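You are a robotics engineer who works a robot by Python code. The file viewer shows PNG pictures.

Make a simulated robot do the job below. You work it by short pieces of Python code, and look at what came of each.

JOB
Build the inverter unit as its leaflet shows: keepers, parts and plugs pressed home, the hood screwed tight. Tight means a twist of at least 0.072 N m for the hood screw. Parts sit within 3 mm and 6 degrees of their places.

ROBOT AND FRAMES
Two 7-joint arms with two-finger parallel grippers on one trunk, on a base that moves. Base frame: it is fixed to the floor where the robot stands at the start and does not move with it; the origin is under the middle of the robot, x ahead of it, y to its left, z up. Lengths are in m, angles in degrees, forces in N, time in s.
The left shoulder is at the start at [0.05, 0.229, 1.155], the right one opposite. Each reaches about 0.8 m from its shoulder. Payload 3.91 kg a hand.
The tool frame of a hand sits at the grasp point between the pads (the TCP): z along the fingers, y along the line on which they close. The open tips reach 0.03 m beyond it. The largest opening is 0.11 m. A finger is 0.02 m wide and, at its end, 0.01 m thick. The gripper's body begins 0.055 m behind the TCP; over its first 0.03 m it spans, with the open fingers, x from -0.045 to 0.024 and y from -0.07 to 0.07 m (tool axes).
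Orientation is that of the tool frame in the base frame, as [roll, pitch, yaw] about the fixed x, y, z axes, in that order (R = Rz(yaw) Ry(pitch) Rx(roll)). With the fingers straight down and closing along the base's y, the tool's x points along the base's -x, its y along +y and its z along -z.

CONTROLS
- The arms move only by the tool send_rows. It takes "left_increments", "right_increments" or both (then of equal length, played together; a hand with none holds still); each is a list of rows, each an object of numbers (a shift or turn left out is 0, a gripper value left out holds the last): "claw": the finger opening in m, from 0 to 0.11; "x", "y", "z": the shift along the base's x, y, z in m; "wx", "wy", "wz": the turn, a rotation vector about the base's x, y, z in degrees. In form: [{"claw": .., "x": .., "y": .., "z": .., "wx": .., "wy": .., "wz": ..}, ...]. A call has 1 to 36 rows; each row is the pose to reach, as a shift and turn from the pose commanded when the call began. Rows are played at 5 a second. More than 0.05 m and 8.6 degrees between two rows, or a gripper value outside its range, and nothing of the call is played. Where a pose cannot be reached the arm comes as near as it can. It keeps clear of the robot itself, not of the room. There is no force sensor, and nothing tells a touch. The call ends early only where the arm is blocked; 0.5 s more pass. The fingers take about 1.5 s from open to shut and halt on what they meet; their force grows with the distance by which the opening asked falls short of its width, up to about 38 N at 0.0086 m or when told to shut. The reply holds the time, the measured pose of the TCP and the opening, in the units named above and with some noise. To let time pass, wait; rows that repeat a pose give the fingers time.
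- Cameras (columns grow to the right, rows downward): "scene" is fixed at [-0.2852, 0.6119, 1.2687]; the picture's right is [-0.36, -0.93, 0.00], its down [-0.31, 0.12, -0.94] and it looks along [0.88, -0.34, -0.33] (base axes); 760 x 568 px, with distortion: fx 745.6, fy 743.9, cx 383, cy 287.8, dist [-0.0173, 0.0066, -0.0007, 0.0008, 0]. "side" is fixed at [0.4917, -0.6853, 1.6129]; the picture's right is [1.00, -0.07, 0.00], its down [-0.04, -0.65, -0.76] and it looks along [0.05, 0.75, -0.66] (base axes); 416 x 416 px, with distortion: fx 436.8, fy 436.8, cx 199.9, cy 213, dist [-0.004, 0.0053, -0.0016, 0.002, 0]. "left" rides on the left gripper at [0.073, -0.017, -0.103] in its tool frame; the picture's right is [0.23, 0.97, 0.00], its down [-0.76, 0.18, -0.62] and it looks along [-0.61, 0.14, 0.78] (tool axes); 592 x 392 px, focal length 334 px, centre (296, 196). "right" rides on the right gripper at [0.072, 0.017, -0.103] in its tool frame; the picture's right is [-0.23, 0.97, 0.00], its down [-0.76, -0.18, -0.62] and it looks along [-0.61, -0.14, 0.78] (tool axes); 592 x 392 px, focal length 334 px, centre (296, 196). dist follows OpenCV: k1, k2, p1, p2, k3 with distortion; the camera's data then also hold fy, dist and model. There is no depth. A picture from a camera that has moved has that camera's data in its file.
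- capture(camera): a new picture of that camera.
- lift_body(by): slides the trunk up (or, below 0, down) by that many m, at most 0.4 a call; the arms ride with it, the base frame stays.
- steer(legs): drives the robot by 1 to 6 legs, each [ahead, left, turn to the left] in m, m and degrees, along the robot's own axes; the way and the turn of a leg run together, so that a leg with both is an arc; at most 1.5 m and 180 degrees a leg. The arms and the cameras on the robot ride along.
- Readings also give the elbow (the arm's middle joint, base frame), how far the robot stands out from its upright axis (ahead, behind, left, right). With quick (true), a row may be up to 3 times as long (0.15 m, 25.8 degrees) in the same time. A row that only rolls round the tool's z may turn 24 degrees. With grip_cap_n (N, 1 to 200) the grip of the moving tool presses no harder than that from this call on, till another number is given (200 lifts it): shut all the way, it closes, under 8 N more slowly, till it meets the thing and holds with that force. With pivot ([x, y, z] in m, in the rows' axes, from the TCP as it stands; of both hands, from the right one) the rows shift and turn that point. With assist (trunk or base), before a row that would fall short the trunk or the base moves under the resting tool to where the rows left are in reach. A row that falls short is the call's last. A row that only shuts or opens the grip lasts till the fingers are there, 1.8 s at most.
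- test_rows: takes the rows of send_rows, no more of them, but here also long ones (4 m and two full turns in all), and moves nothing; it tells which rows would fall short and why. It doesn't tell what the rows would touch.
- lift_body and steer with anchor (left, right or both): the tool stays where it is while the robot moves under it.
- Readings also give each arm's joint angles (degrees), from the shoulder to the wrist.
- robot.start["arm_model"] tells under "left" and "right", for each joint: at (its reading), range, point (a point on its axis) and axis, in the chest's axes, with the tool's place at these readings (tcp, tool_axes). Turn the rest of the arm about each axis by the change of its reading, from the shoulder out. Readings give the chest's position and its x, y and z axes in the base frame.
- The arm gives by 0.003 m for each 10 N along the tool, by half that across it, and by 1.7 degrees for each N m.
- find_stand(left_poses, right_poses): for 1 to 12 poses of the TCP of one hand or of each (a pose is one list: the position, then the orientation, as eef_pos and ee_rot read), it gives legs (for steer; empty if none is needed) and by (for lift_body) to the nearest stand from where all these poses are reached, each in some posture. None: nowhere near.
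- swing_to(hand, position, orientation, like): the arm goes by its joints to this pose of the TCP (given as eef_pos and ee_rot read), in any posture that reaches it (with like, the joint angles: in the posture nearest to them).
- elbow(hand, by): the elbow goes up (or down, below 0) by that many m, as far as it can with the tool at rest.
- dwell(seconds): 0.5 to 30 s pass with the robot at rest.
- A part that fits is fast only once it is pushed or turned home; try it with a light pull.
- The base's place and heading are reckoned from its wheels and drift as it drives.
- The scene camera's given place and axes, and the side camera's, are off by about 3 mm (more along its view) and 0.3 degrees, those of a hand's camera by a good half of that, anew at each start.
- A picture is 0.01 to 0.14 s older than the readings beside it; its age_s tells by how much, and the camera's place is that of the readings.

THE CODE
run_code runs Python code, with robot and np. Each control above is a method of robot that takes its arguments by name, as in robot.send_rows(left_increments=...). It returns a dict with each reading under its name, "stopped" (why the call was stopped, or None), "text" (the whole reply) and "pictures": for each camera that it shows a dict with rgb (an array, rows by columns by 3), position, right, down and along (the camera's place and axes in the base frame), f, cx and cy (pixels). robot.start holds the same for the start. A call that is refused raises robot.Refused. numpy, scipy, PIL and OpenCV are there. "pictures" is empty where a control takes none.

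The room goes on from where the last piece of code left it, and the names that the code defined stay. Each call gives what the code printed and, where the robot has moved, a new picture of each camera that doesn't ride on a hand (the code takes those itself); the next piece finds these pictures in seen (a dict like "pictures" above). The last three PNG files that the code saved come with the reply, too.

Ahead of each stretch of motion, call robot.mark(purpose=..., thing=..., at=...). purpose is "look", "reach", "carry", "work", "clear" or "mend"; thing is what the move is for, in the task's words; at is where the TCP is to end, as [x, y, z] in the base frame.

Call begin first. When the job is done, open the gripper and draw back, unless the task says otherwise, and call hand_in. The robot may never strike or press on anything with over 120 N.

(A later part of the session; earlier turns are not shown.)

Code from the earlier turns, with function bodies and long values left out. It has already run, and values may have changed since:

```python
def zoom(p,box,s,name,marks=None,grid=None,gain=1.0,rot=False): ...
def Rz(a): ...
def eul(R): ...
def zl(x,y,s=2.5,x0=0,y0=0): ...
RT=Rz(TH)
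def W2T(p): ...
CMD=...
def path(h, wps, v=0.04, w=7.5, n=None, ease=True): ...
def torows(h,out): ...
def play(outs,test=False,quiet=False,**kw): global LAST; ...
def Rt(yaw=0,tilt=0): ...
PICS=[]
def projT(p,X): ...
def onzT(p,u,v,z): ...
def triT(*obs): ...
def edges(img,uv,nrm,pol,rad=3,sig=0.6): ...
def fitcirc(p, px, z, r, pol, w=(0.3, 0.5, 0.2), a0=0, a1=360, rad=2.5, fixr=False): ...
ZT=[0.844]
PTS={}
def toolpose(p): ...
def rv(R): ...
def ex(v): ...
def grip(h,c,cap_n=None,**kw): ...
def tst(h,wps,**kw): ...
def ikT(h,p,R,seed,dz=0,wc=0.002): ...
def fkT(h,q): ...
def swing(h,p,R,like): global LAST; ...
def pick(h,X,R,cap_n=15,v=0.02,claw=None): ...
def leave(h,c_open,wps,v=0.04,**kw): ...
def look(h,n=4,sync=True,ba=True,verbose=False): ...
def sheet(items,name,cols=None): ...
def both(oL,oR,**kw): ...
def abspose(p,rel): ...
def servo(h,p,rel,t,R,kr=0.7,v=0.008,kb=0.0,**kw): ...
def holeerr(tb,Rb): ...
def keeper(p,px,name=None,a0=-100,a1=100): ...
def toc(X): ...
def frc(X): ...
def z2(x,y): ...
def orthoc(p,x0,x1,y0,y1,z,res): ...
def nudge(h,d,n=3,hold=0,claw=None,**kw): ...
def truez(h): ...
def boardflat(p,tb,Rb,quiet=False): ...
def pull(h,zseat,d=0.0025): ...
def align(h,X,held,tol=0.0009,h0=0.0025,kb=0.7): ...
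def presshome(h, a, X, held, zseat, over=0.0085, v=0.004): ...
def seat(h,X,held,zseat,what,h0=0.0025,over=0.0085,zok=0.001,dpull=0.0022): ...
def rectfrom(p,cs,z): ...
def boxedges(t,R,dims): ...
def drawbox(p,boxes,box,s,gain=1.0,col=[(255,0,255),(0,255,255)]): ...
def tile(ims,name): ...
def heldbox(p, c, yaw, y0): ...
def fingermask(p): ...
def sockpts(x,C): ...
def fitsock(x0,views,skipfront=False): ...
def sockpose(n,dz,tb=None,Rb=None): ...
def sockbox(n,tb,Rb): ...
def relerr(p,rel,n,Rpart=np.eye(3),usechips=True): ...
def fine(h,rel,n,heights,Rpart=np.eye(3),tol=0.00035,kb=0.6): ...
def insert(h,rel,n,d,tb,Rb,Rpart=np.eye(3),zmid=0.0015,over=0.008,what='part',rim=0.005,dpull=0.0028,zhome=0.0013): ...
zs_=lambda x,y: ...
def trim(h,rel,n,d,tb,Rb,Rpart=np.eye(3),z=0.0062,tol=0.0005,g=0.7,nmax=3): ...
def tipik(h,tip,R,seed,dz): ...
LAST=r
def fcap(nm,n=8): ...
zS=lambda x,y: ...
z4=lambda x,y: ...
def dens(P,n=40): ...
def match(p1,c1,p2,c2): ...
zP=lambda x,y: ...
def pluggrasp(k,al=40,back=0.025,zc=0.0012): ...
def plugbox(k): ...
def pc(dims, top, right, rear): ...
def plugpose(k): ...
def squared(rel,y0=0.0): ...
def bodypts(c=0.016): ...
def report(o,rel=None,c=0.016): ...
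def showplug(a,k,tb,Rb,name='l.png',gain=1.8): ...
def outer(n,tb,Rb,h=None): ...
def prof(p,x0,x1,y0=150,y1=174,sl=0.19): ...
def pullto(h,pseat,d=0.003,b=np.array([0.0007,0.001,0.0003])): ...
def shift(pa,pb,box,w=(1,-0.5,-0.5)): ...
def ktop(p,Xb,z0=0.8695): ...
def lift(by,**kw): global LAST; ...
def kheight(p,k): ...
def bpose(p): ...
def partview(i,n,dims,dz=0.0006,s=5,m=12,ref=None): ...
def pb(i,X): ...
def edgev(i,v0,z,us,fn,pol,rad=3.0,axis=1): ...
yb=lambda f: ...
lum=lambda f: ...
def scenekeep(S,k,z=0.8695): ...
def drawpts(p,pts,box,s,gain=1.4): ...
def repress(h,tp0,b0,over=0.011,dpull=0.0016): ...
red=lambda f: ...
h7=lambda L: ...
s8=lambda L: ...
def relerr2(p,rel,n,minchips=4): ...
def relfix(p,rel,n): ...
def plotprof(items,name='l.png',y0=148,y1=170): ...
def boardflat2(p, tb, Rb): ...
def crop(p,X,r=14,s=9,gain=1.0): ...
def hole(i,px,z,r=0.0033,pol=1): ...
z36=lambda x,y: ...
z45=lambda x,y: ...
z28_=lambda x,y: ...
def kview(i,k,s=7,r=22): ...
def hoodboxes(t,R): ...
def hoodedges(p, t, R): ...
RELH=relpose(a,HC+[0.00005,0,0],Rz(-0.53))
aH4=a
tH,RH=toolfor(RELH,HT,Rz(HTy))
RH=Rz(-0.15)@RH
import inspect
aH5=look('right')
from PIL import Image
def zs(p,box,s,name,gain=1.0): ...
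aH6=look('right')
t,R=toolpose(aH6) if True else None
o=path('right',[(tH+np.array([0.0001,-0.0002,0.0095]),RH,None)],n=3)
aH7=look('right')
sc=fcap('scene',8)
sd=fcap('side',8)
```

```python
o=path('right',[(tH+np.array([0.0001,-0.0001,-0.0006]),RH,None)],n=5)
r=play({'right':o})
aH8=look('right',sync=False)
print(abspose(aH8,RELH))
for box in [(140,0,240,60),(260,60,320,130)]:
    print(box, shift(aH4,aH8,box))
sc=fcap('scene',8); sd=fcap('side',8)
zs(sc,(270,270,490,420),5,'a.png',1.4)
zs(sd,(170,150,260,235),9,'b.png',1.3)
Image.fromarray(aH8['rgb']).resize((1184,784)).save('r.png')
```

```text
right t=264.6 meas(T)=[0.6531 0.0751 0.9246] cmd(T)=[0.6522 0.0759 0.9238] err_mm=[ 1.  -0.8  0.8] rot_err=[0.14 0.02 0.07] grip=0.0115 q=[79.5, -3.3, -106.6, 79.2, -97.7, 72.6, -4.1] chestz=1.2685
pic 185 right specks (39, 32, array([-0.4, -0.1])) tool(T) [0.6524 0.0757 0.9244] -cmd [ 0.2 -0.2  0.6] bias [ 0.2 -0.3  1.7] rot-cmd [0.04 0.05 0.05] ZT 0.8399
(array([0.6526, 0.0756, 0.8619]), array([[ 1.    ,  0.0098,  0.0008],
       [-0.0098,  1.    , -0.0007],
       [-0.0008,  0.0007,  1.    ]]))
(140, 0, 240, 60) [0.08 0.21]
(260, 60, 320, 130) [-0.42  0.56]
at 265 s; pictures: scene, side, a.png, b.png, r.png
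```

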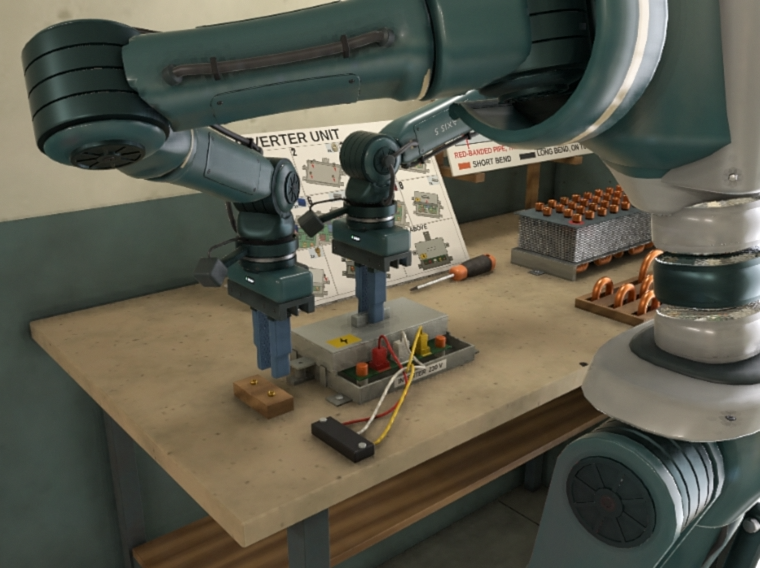

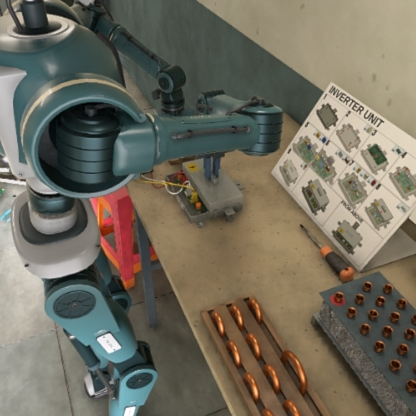

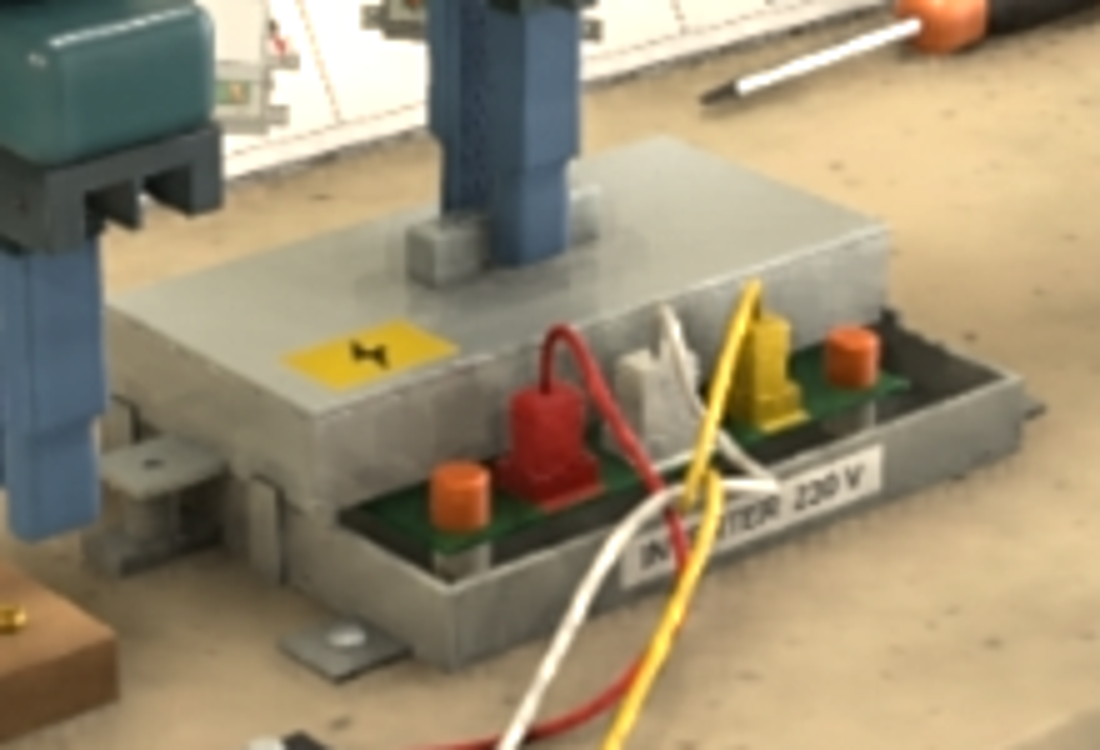

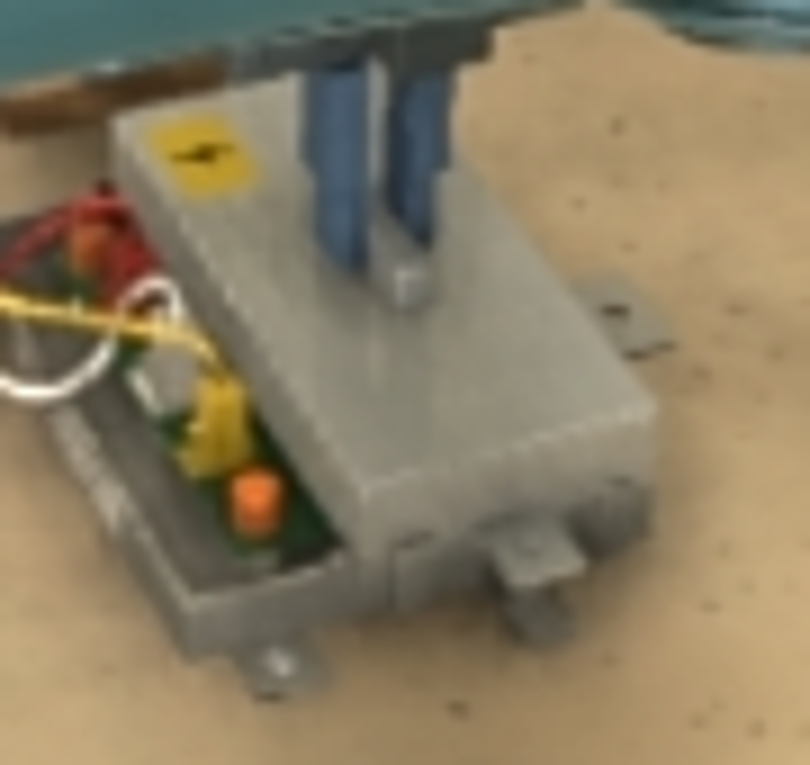

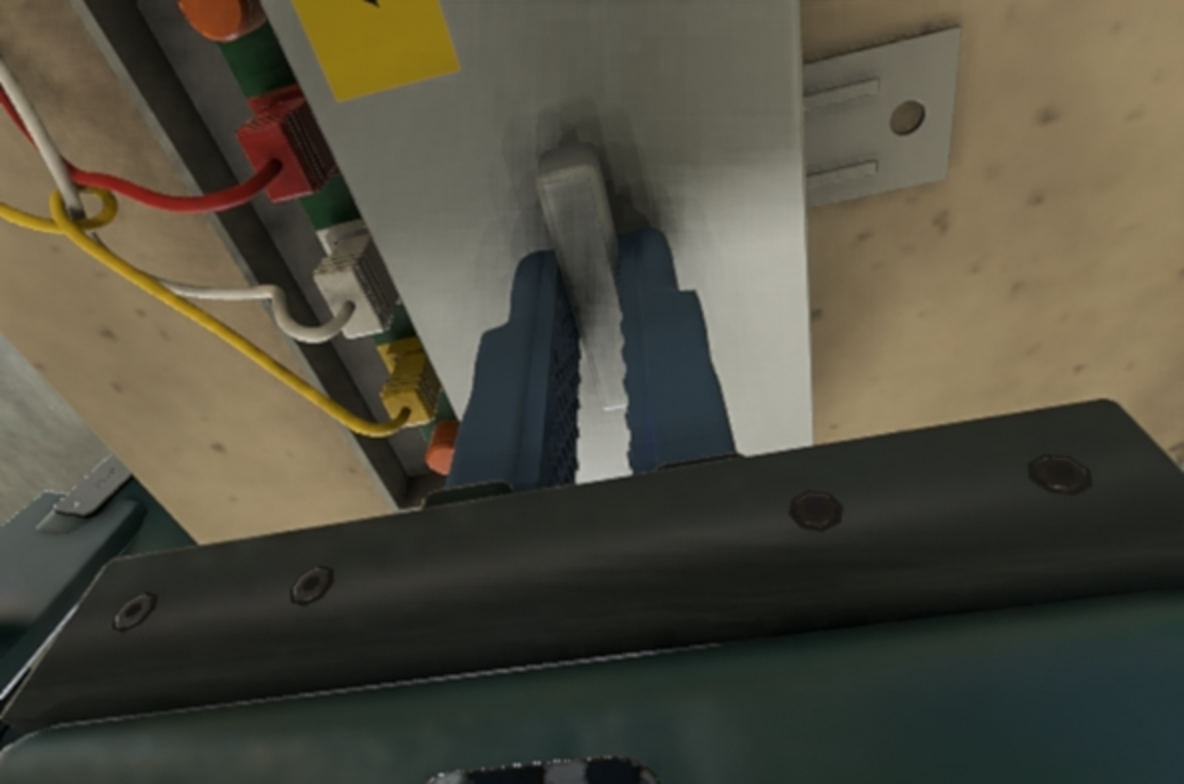

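```python
ims=[]
for i in (31,37,97,155):
    p=PICS[i]
    print(i,p.keys() if i==31 else '', np.round(toolpose(p)[0],3))
    ims.append(Image.fromarray(np.clip(p['rgb']*1.25,0,255).astype(np.uint8)).resize((888,588)))
W=Image.new('RGB',(1776,1176))
for k,im in enumerate(ims): W.paste(im,((k%2)*888,(k//2)*588))
W.save('a.png')
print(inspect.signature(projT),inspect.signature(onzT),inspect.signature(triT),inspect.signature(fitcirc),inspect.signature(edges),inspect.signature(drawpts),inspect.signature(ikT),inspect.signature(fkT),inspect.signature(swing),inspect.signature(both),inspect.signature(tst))
print(robot.start['arm_model']['left'])
```

```text
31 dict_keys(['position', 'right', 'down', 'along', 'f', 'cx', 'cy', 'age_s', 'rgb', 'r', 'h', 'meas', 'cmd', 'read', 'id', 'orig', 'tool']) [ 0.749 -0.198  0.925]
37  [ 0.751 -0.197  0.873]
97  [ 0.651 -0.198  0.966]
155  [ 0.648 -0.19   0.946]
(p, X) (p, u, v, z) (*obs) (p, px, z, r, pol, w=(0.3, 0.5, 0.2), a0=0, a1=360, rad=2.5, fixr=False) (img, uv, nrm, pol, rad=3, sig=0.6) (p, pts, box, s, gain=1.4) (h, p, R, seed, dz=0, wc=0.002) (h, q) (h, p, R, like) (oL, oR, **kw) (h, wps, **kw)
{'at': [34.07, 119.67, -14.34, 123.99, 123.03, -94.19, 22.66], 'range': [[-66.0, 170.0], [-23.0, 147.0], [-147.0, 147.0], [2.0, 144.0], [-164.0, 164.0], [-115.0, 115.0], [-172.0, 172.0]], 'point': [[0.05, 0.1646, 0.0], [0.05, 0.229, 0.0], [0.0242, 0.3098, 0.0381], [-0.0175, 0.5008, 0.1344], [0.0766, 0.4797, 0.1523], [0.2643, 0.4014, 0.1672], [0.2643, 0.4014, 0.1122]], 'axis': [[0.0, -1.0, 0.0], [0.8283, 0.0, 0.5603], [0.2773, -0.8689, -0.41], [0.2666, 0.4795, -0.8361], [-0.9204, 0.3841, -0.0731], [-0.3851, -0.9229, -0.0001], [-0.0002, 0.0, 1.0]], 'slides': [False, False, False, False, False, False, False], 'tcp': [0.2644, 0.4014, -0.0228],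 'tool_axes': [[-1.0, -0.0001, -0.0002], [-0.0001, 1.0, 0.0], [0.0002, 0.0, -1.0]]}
at 265 s; pictures: a.png
```

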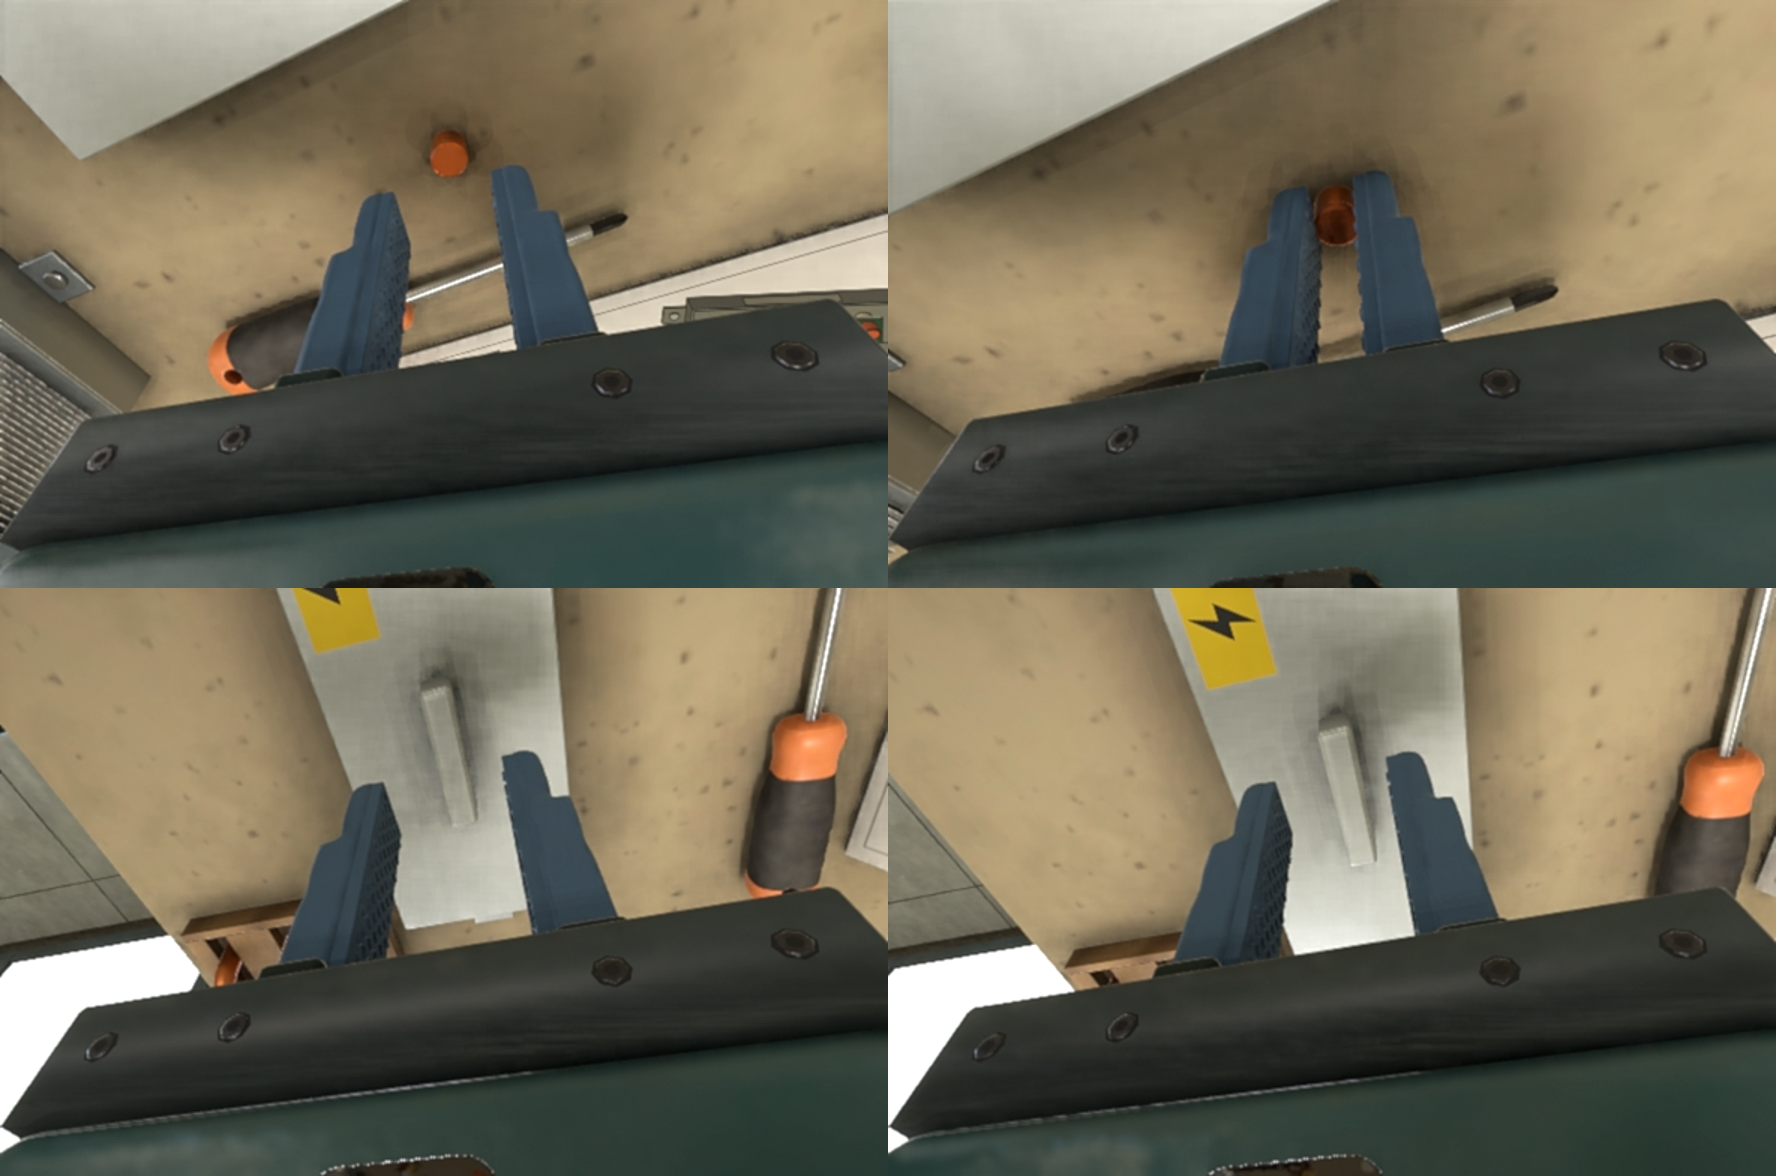

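```python
def zbox(p,box,s,gain=1.3,grid=10):
    from PIL import ImageDraw
    a=np.clip(np.asarray(p['rgb']).astype(float)*gain,0,255).astype(np.uint8)
    im=Image.fromarray(a).crop(box); im=im.resize((int(im.width*s),int(im.height*s)),Image.BICUBIC)
    d=ImageDraw.Draw(im)
    if grid:
        for x in range((box[0]//grid+1)*grid,box[2],grid):
            X=(x-box[0]+0.5)*s; d.line([(X,0),(X,7)],fill=(0,255,255)); d.text((X+2,6),str(x),fill=(0,255,255))
        for y in range((box[1]//grid+1)*grid,box[3],grid):
            Y=(y-box[1]+0.5)*s; d.line([(0,Y),(7,Y)],fill=(0,255,255)); d.text((9,Y-5),str(y),fill=(0,255,255))
    return im
def mont(ims,name,cols=None):
    cols=cols or len(ims); w=max(i.width for i in ims); h=max(i.height for i in ims); rows=(len(ims)+cols-1)//cols
    W=Image.new('RGB',(w*cols,h*rows))
    for k,im in enumerate(ims): W.paste(im,((k%cols)*w,(k//cols)*h))
    W.save(name)
mont([zbox(PICS[31],(370,120,430,170),10),zbox(PICS[37],(395,170,455,220),10),zbox(PICS[31],(125,180,305,280),3.3),zbox(PICS[97],(480,60,592,220),3.1)],'a.png',2)
sc=fcap('scene',8); sd=fcap('side',8)
mont([zbox(sc,(400,245,505,300),10),zbox(sd,(290,215,370,290),7.3)],'b.png',1)
```

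```text
at 265 s; pictures: a.png, b.png
```

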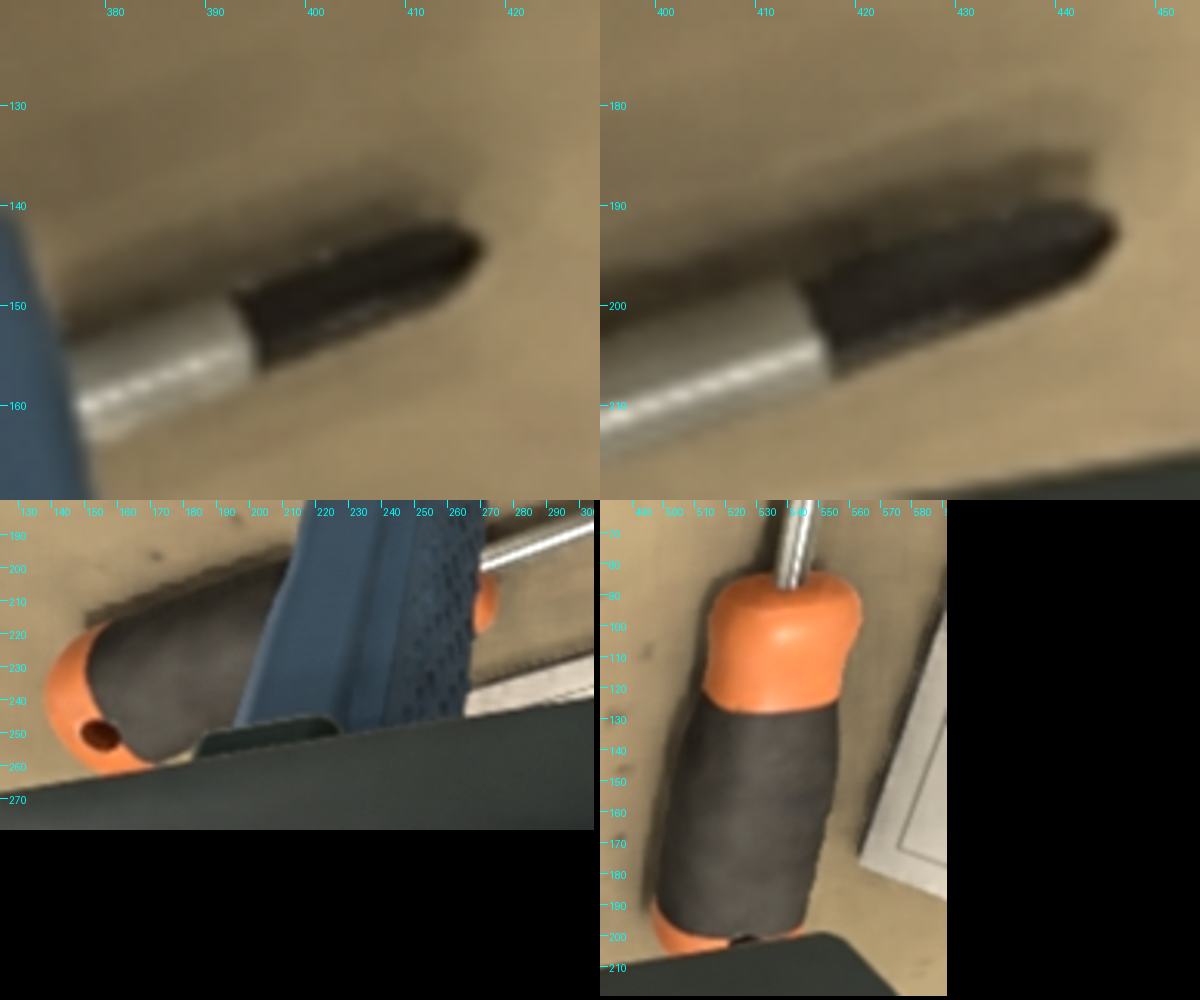

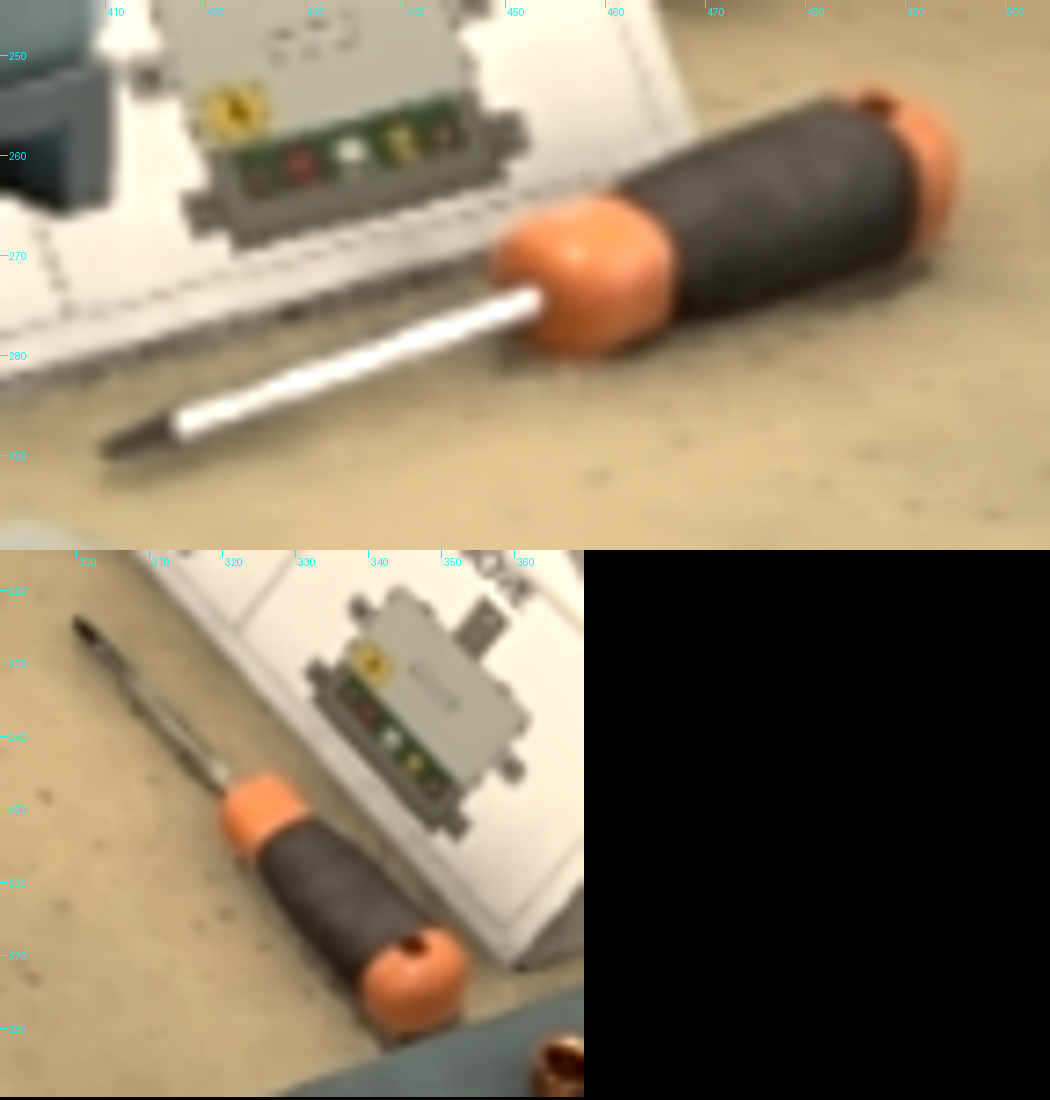

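```python
p31,p37,p97,p155=[PICS[i] for i in (31,37,97,155)]
print('tip',triT((p31,417.8,144.3),(p37,446.2,192.5)))
print('tip+fixed',triT((p31,417.8,144.3),(p37,446.2,192.5),(sc,409.5,289.8),(sd,299.8,223.8)))
print('tip fixed only',triT((sc,409.5,289.8),(sd,299.8,223.8)))
print('black start',triT((p31,394.2,152.8),(p37,415.8,202.5)))
print('collar',triT((p97,540.6,85.5),(p155,559.3,109.3)), triT((p97,540.6,85.5),(sc,453.5,274.2)))
print('hole',triT((p31,155,250.8),(sc,487.2,254.8),(sd,346.2,268.5)))
for z in (0.85,0.853,0.856): print(z,onzT(p31,417.8,144.3,z),onzT(p37,446.2,192.5,z),onzT(p97,540.6,85.5,z),onzT(p155,559.3,109.3,z))
```

```text
tip (array([ 0.8082, -0.1401,  0.8455]), [0.0, 0.0])
tip+fixed (array([ 0.8085, -0.1402,  0.8448]), [0.3, 0.3, 0.8, 0.4])
tip fixed only (array([ 0.8085, -0.1406,  0.8447]), [0.6, 0.6])
black start (array([ 0.8078, -0.1555,  0.8465]), [0.1, 0.1])
collar (array([ 0.8049, -0.2401,  0.8545]), [0.1, 0.1]) (array([ 0.8053, -0.2426,  0.8517]), [1.5, 1.5])
hole (array([ 0.8036, -0.3306,  0.8711]), [0.4, 0.2, 0.6])
0.85 [ 0.805  -0.1408  0.85  ] [ 0.8039 -0.1411  0.85  ] [ 0.8076 -0.2426  0.85  ] [ 0.8082 -0.2429  0.85  ]
0.853 [ 0.8029 -0.1413  0.853 ] [ 0.801  -0.1417  0.853 ] [ 0.8057 -0.241   0.853 ] [ 0.806 -0.241  0.853]
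0.856 [ 0.8008 -0.1417  0.856 ] [ 0.7982 -0.1424  0.856 ] [ 0.8038 -0.2394  0.856 ] [ 0.8039 -0.2391  0.856 ]
at 265 s; pictures: none, as the robot has not moved
```

```python
aS2=look('left',n=8,sync=False)
Image.fromarray(aS2['rgb']).resize((1184,784),Image.BICUBIC).save('l.png')
mont([zbox(aS2,(270,85,330,145),10,1.2),zbox(aS2,(345,95,405,155),10,1.2),zbox(sc,(240,365,300,425),10,1.2),zbox(PICS[178],(250,60,400,210),4,1.2)],'a.png',2)
for i in (4,5,9,159,165,178,179): 
    p=PICS[i]; print(i,p['h'],np.round(toolpose(p)[0],3),np.round(projT(p,np.array([0.6129,0.2569,0.866])),1),np.round(projT(p,np.array([0.6517,0.2569,0.866])),1))
```

```text
pic 186 left specks (77, 63, array([-0.9,  0.3])) tool(T) [0.6107 0.2578 0.9185] -cmd [ 0.  -0.2 -0. ] bias [-2.3  0.8  0.5] rot-cmd [ 0.15  0.1  -0.04] ZT 0.8399
4 left [0.658 0.319 0.896] [[149.  -9.]] [[152.5  96.8]]
5 left [0.66  0.32  0.875] [[121.8  -6.7]] [[131.2 113.6]]
9 left [0.664 0.144 0.88 ] [[625.6 104.5]] [[551.9 185.3]]
159 left [0.611 0.079 0.911] [[575.5 251.7]] [[577.5 320.2]]
165 left [0.628 0.075 0.934] [[546.8 203.5]] [[547.2 261.9]]
178 left [0.629 0.046 0.939] [[577.9 200. ]] [[579.  256.1]]
179 left [0.611 0.258 0.919] [[299.7 120.7]] [[371.5 136. ]]
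at 265 s; pictures: l.png, a.png
```

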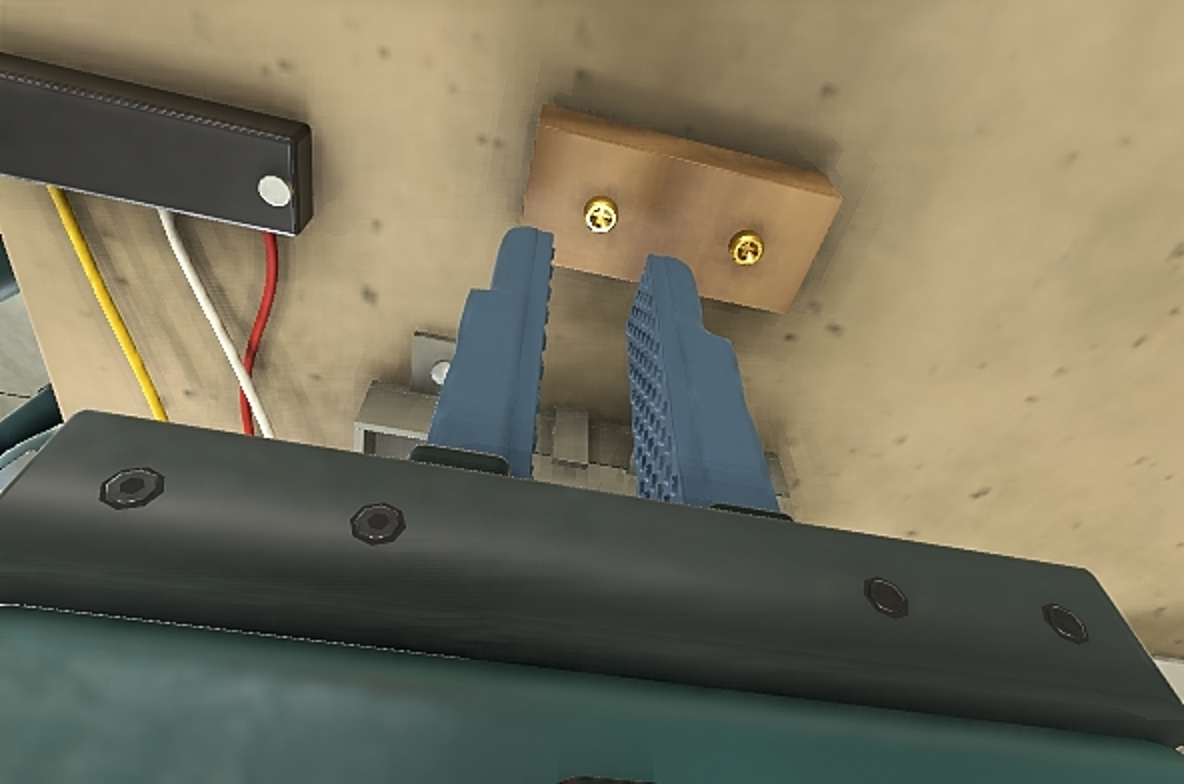

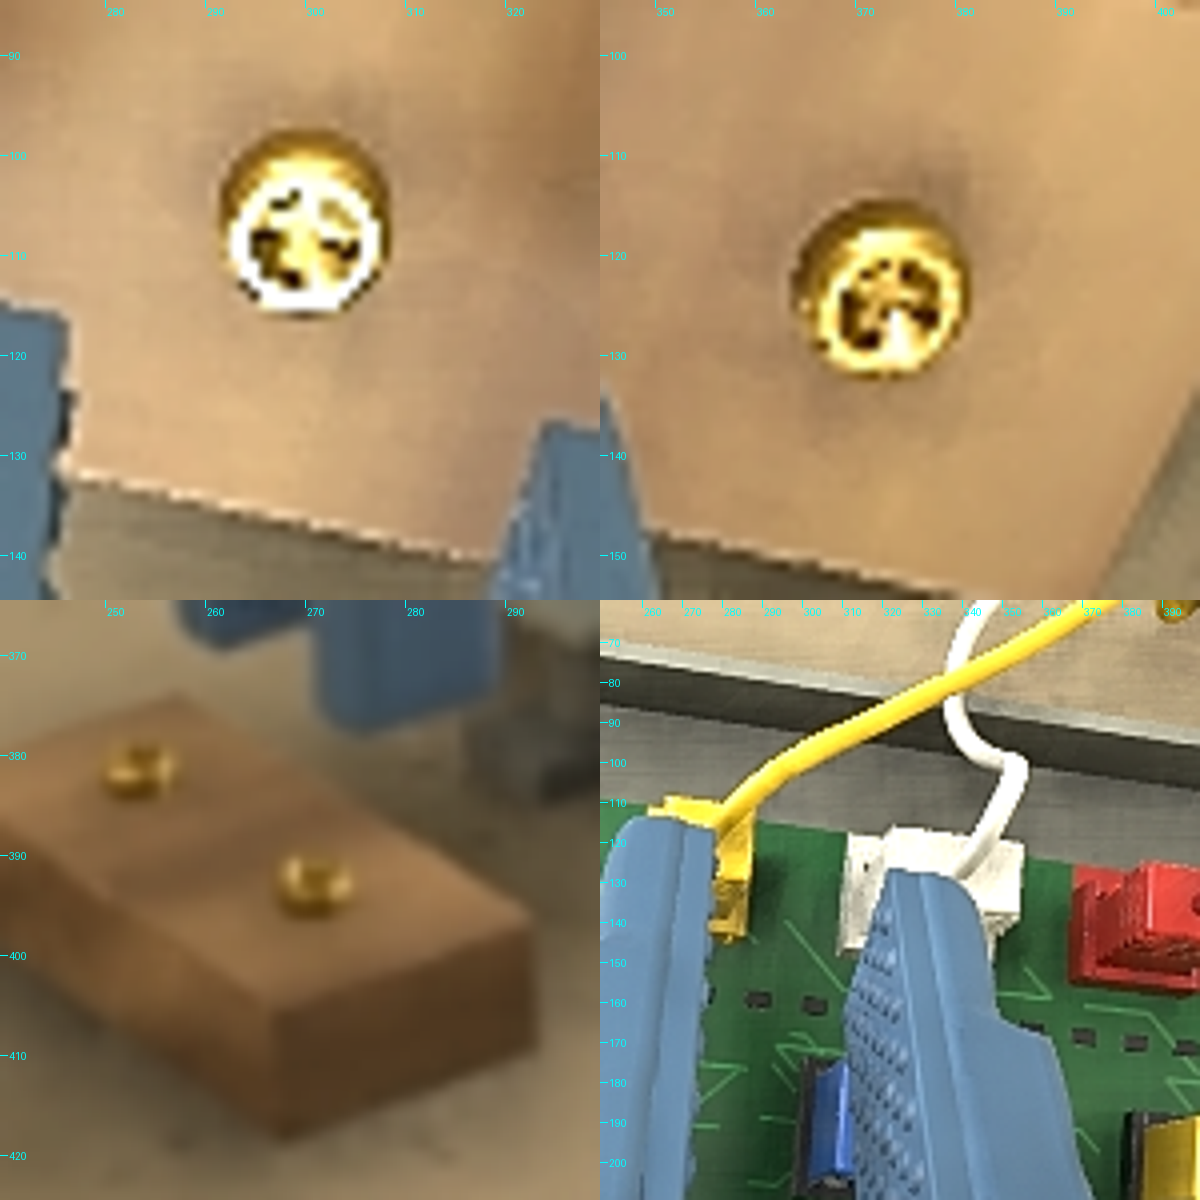

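```python
mont([zbox(PICS[4],(60,0,240,180),3.4,1.1),zbox(PICS[5],(40,0,220,180),3.4,1.1),zbox(PICS[9],(472,120,592,260),4.4,1.1),zbox(PICS[159],(502,210,592,350),4.4,1.1),zbox(PICS[165],(492,160,592,300),4.4,1.1),zbox(PICS[178],(492,160,592,300),4.4,1.1)],'a.png',3)
mont([zbox(aS2,(250,40,430,170),7,1.1)],'b.png')
```

```text
at 265 s; pictures: a.png, b.png
```

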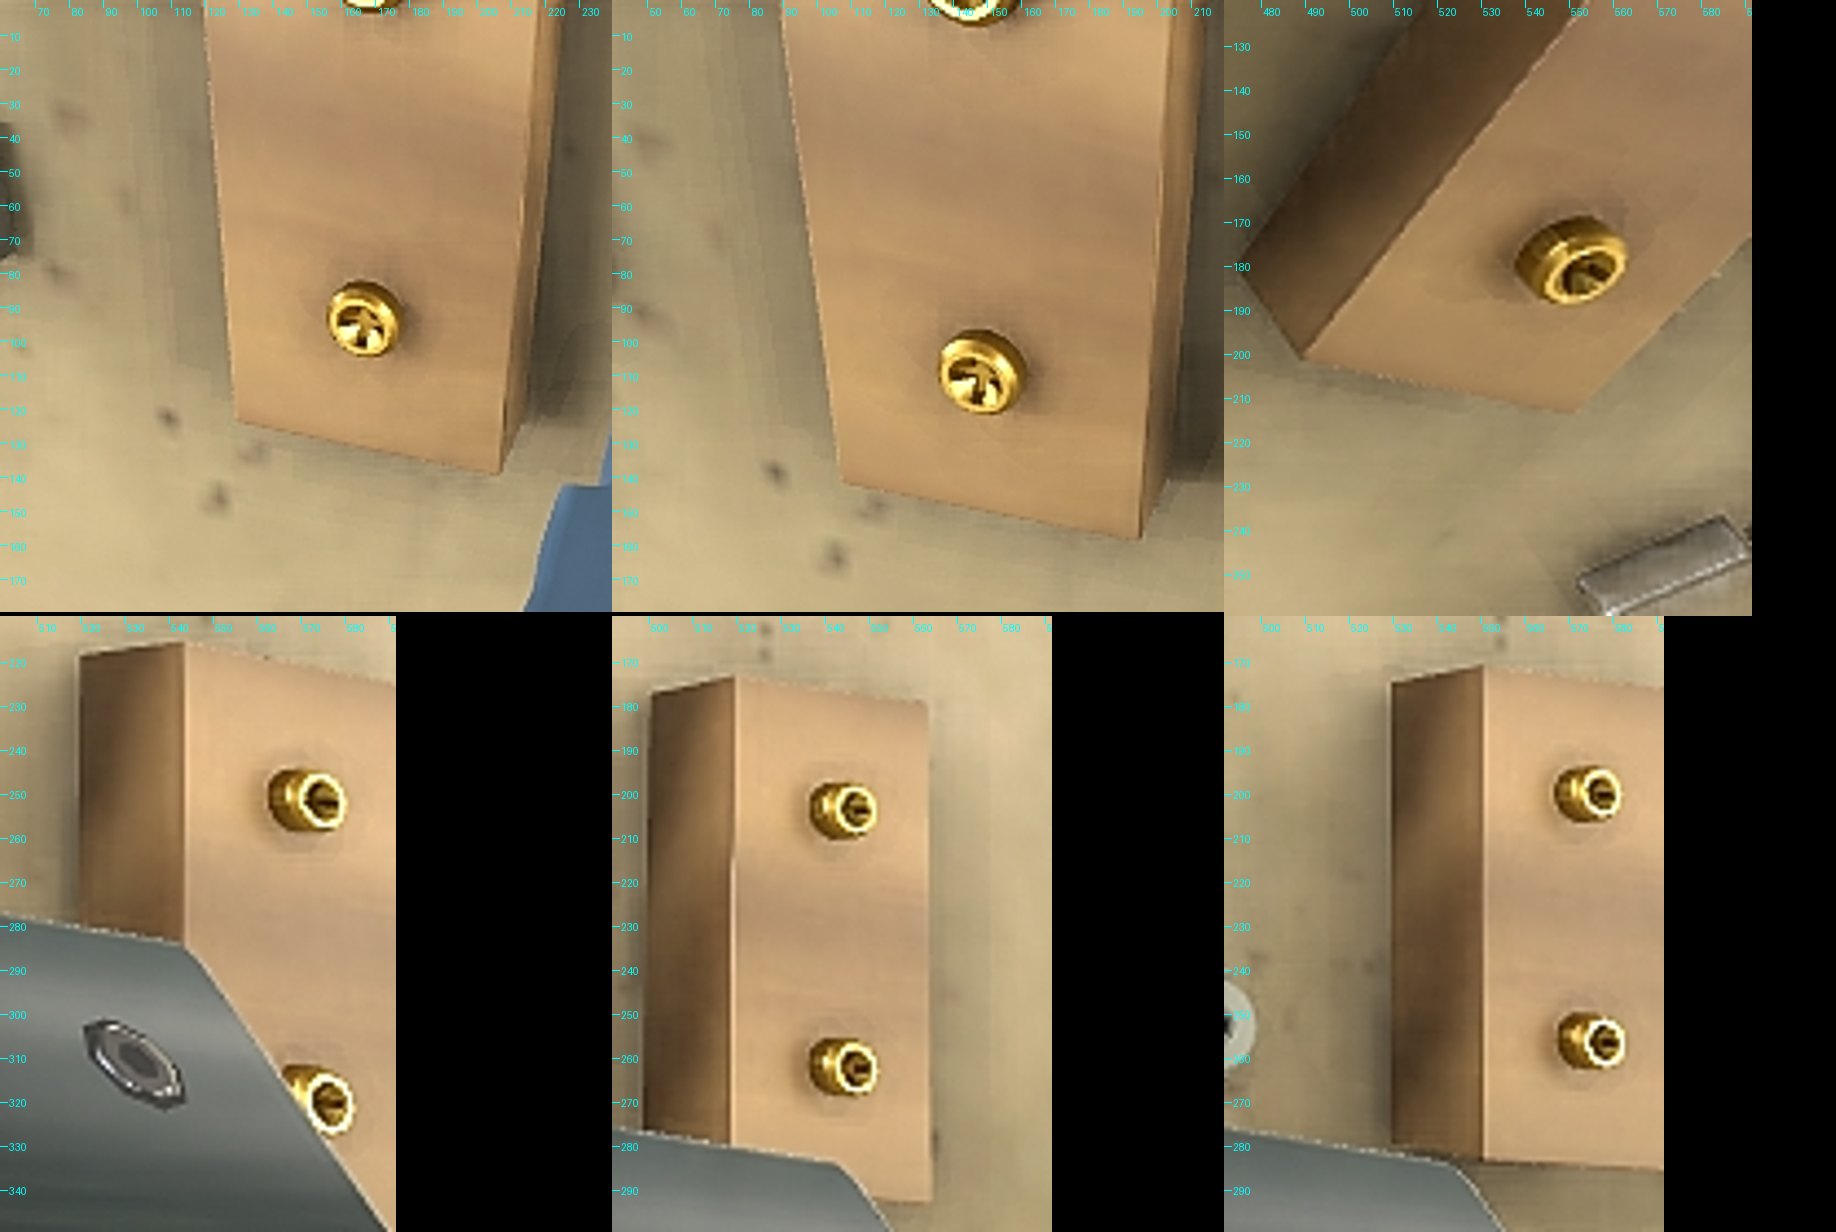

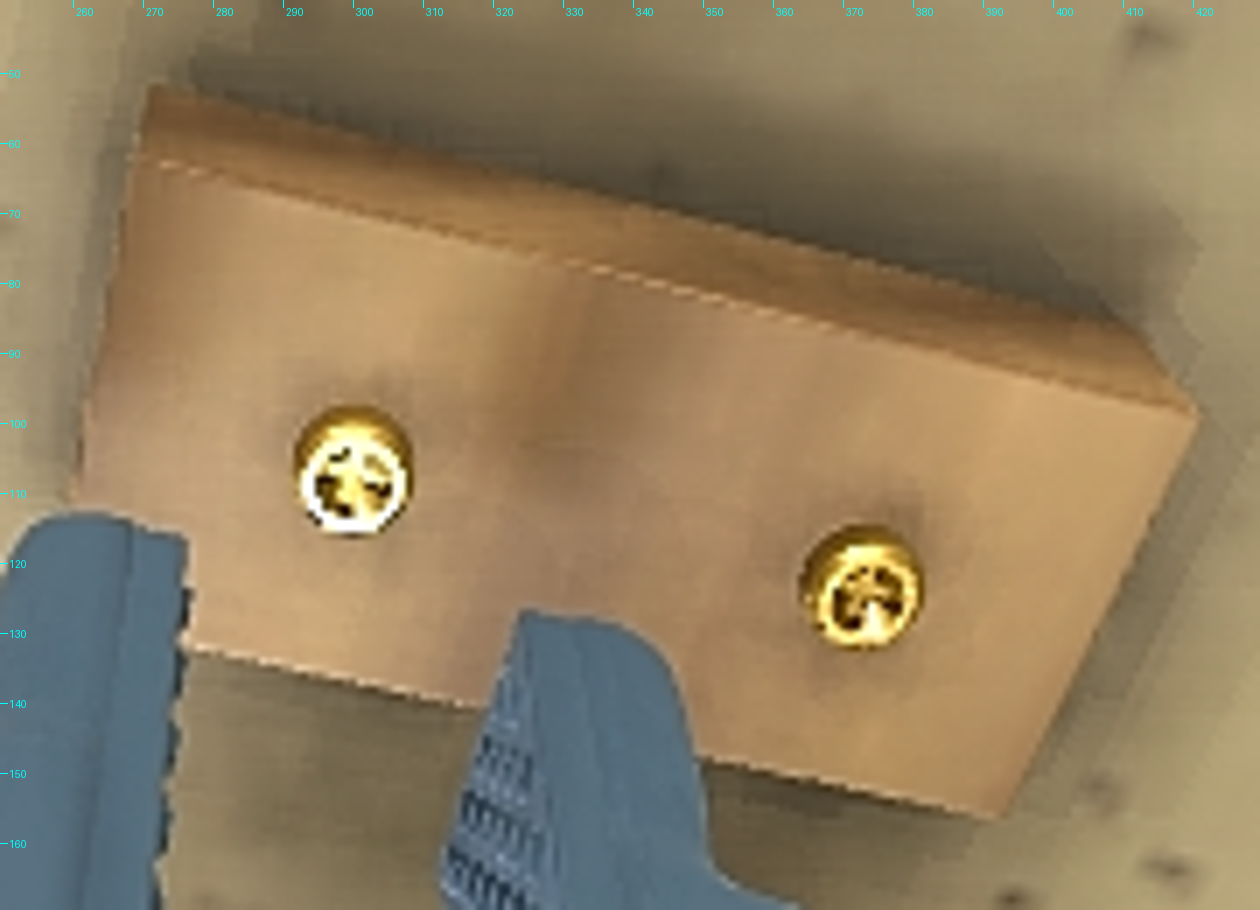

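```python
P=PICS
print('corner u+ v-',triT((aS2,392.3,156.5),(P[4],126.2,123),(P[5],106.2,141),(P[9],489.5,200.8),(P[178],550.5,283.2)))
print('corner u+ v+',triT((aS2,420.7,98.2),(P[4],203.8,138.7),(P[5],193.8,157.8),(P[9],551.5,213.3),(P[165],564.5,292.3)))
print('corner u- v+',triT((aS2,268.3,62),(P[165],563,178.8)))
print('corner u- v-',triT((P[159],543.3,215.3),(P[165],519.5,173.2),(P[178],550.3,170.4)))
print('bottom', onzT(aS2,270.6,51.6,ZT[0]), onzT(aS2,411,85.5,ZT[0]), onzT(P[9],473.8,179,ZT[0]),onzT(P[165],500.3,177,ZT[0]))
print('A',triT((aS2,299.8,109),(P[159],575.2,251.7),(P[165],547,203.6),(P[178],577.5,200.2)))
print('B',triT((aS2,373.3,125),(P[4],162.8,95.7),(P[5],146,111),(P[9],552.8,181.2),(P[159],577.2,320),(P[165],547.2,262.2),(P[178],578.3,256.4)))
print(PTS['bossL'],PTS['bossR'])
```

```text
corner u+ v- (array([0.6715, 0.2427, 0.8579]), [0.5, 0.7, 0.1, 0.3, 0.4])
corner u+ v+ (array([0.6714, 0.2783, 0.8581]), [0.8, 0.9, 0.1, 0.1, 0.2])
corner u- v+ (array([0.5921, 0.2792, 0.8577]), [0.1, 0.1])
corner u- v- (array([0.5917, 0.2447, 0.8567]), [0.1, 0.1, 0.2])
bottom [0.5923 0.2791 0.8399] [0.6713 0.279  0.8399] [0.6714 0.2427 0.8399] [0.5919 0.2439 0.8399]
A (array([0.6122, 0.2613, 0.862 ]), [0.2, 0.1, 0.0, 0.2])
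B (array([0.6518, 0.2607, 0.8621]), [0.6, 0.8, 0.3, 0.5, 0.4, 0.2, 0.2])
[0.6532 0.1918 0.862 ] [ 0.6513 -0.04    0.8618]
at 265 s; pictures: none, as the robot has not moved
```

```python
PTS['sA']=np.array([0.6122,0.2613,0.862]); PTS['sB']=np.array([0.6518,0.2607,0.862]); ZBLK=0.8579
print(Rt(0),Rt(-90), Rz(19) if callable(Rz) else Rz)
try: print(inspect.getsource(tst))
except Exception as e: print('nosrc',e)
import dis
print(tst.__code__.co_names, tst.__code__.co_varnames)
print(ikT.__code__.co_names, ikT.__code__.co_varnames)
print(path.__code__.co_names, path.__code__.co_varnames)
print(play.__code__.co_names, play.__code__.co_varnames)
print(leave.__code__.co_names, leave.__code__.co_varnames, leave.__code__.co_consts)
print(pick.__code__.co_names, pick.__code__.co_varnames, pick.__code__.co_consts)
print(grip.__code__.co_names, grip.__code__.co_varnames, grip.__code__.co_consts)
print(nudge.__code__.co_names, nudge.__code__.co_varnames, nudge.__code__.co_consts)
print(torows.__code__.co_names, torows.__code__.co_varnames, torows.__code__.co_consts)
print(toolpose(aH8))
print(LAST.keys() if hasattr(LAST,'keys') else type(LAST))
```

```text
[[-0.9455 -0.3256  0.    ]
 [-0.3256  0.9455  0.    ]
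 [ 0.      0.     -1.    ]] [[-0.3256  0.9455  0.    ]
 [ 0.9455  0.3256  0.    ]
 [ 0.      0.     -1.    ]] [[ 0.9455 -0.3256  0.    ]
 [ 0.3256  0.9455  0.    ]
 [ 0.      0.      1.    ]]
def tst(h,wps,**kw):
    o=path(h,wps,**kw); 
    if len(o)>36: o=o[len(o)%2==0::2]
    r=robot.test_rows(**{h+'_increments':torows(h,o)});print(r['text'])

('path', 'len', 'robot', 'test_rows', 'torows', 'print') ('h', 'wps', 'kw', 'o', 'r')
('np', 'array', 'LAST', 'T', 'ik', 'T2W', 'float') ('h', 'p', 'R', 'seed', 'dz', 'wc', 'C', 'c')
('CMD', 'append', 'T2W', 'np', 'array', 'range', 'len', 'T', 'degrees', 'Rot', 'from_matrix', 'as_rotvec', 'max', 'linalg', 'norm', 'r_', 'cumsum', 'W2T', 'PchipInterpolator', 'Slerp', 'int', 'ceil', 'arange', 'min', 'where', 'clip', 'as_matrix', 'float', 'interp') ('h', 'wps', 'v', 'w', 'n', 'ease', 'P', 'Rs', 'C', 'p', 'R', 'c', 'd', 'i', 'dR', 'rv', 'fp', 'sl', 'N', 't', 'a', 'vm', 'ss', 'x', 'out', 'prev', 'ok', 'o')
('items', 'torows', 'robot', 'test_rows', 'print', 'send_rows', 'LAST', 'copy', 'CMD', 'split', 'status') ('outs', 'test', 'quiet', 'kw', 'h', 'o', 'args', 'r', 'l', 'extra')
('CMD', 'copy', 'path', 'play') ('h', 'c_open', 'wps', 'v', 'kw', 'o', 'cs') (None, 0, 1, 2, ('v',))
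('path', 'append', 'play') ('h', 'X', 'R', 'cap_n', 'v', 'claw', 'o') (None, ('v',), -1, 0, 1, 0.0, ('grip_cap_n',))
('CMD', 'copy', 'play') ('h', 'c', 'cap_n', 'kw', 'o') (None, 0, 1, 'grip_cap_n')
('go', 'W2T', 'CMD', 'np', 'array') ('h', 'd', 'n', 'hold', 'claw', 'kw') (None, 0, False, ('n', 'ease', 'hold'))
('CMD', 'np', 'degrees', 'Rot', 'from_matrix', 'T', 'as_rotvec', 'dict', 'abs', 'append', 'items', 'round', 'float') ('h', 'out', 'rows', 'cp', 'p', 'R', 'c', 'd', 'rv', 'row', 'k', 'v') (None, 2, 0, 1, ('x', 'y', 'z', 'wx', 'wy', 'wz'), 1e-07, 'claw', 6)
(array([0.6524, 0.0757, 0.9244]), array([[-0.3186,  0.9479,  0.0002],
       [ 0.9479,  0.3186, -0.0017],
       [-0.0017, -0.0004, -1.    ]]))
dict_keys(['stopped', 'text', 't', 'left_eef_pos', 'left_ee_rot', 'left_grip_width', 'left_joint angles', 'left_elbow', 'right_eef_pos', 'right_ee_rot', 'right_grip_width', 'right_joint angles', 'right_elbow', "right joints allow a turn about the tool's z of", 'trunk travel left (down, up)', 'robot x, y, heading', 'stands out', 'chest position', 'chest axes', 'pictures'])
at 265 s; pictures: none, as the robot has not moved
```

```python
print(robot.start['arm_model']['right']['range'])
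def RTf(x,z):
    x=np.array(x,float);z=np.array(z,float);z/=np.linalg.norm(z);x=x-z*(x@z);x/=np.linalg.norm(x)
    return RT@np.c_[x,np.cross(z,x),z]
def follow(h,wps,q0=None,p0=None,R0=None,dz=0,show=True):
    q=np.array(LAST[h+'_joint angles'] if q0 is None else q0,float)
    p0=W2T(CMD[h][0]) if p0 is None else np.array(p0); R0=CMD[h][1] if R0 is None else R0
    for p,R in wps:
        p=np.array(p,float);n=int(max(np.linalg.norm(p-p0)/0.03,np.degrees(np.linalg.norm(rv(R@R0.T)))/10,1))+1
        worst=0
        for k in range(1,n+1):
            res=ikT(h,p0+(p-p0)*k/n,ex(rv(R@R0.T)*k/n)@R0,q,dz); q=res[0]; worst=max(worst,np.max(np.abs(res[1:])))
        if show: print(h,p.round(3),'q',q.round(0),'err',np.round(worst,4))
        p0,R0=p,R
    return q
print(ikT('right',[0.805,-0.265,0.873],Rt(-90),LAST['right_joint angles']))
```

```text
[[-66.0, 170.0], [-23.0, 147.0], [-147.0, 147.0], [2.0, 144.0], [-164.0, 164.0], [-115.0, 115.0], [-172.0, 172.0]]
(array([  68.7458,   33.8287,  -92.3118,   64.1686, -100.238 ,   69.7221,  -57.1185]), np.float64(8.591679954099693e-07), np.float64(0.0009709760831071355), np.float64(45.27791284466596))
at 265 s; pictures: none, as the robot has not moved
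```

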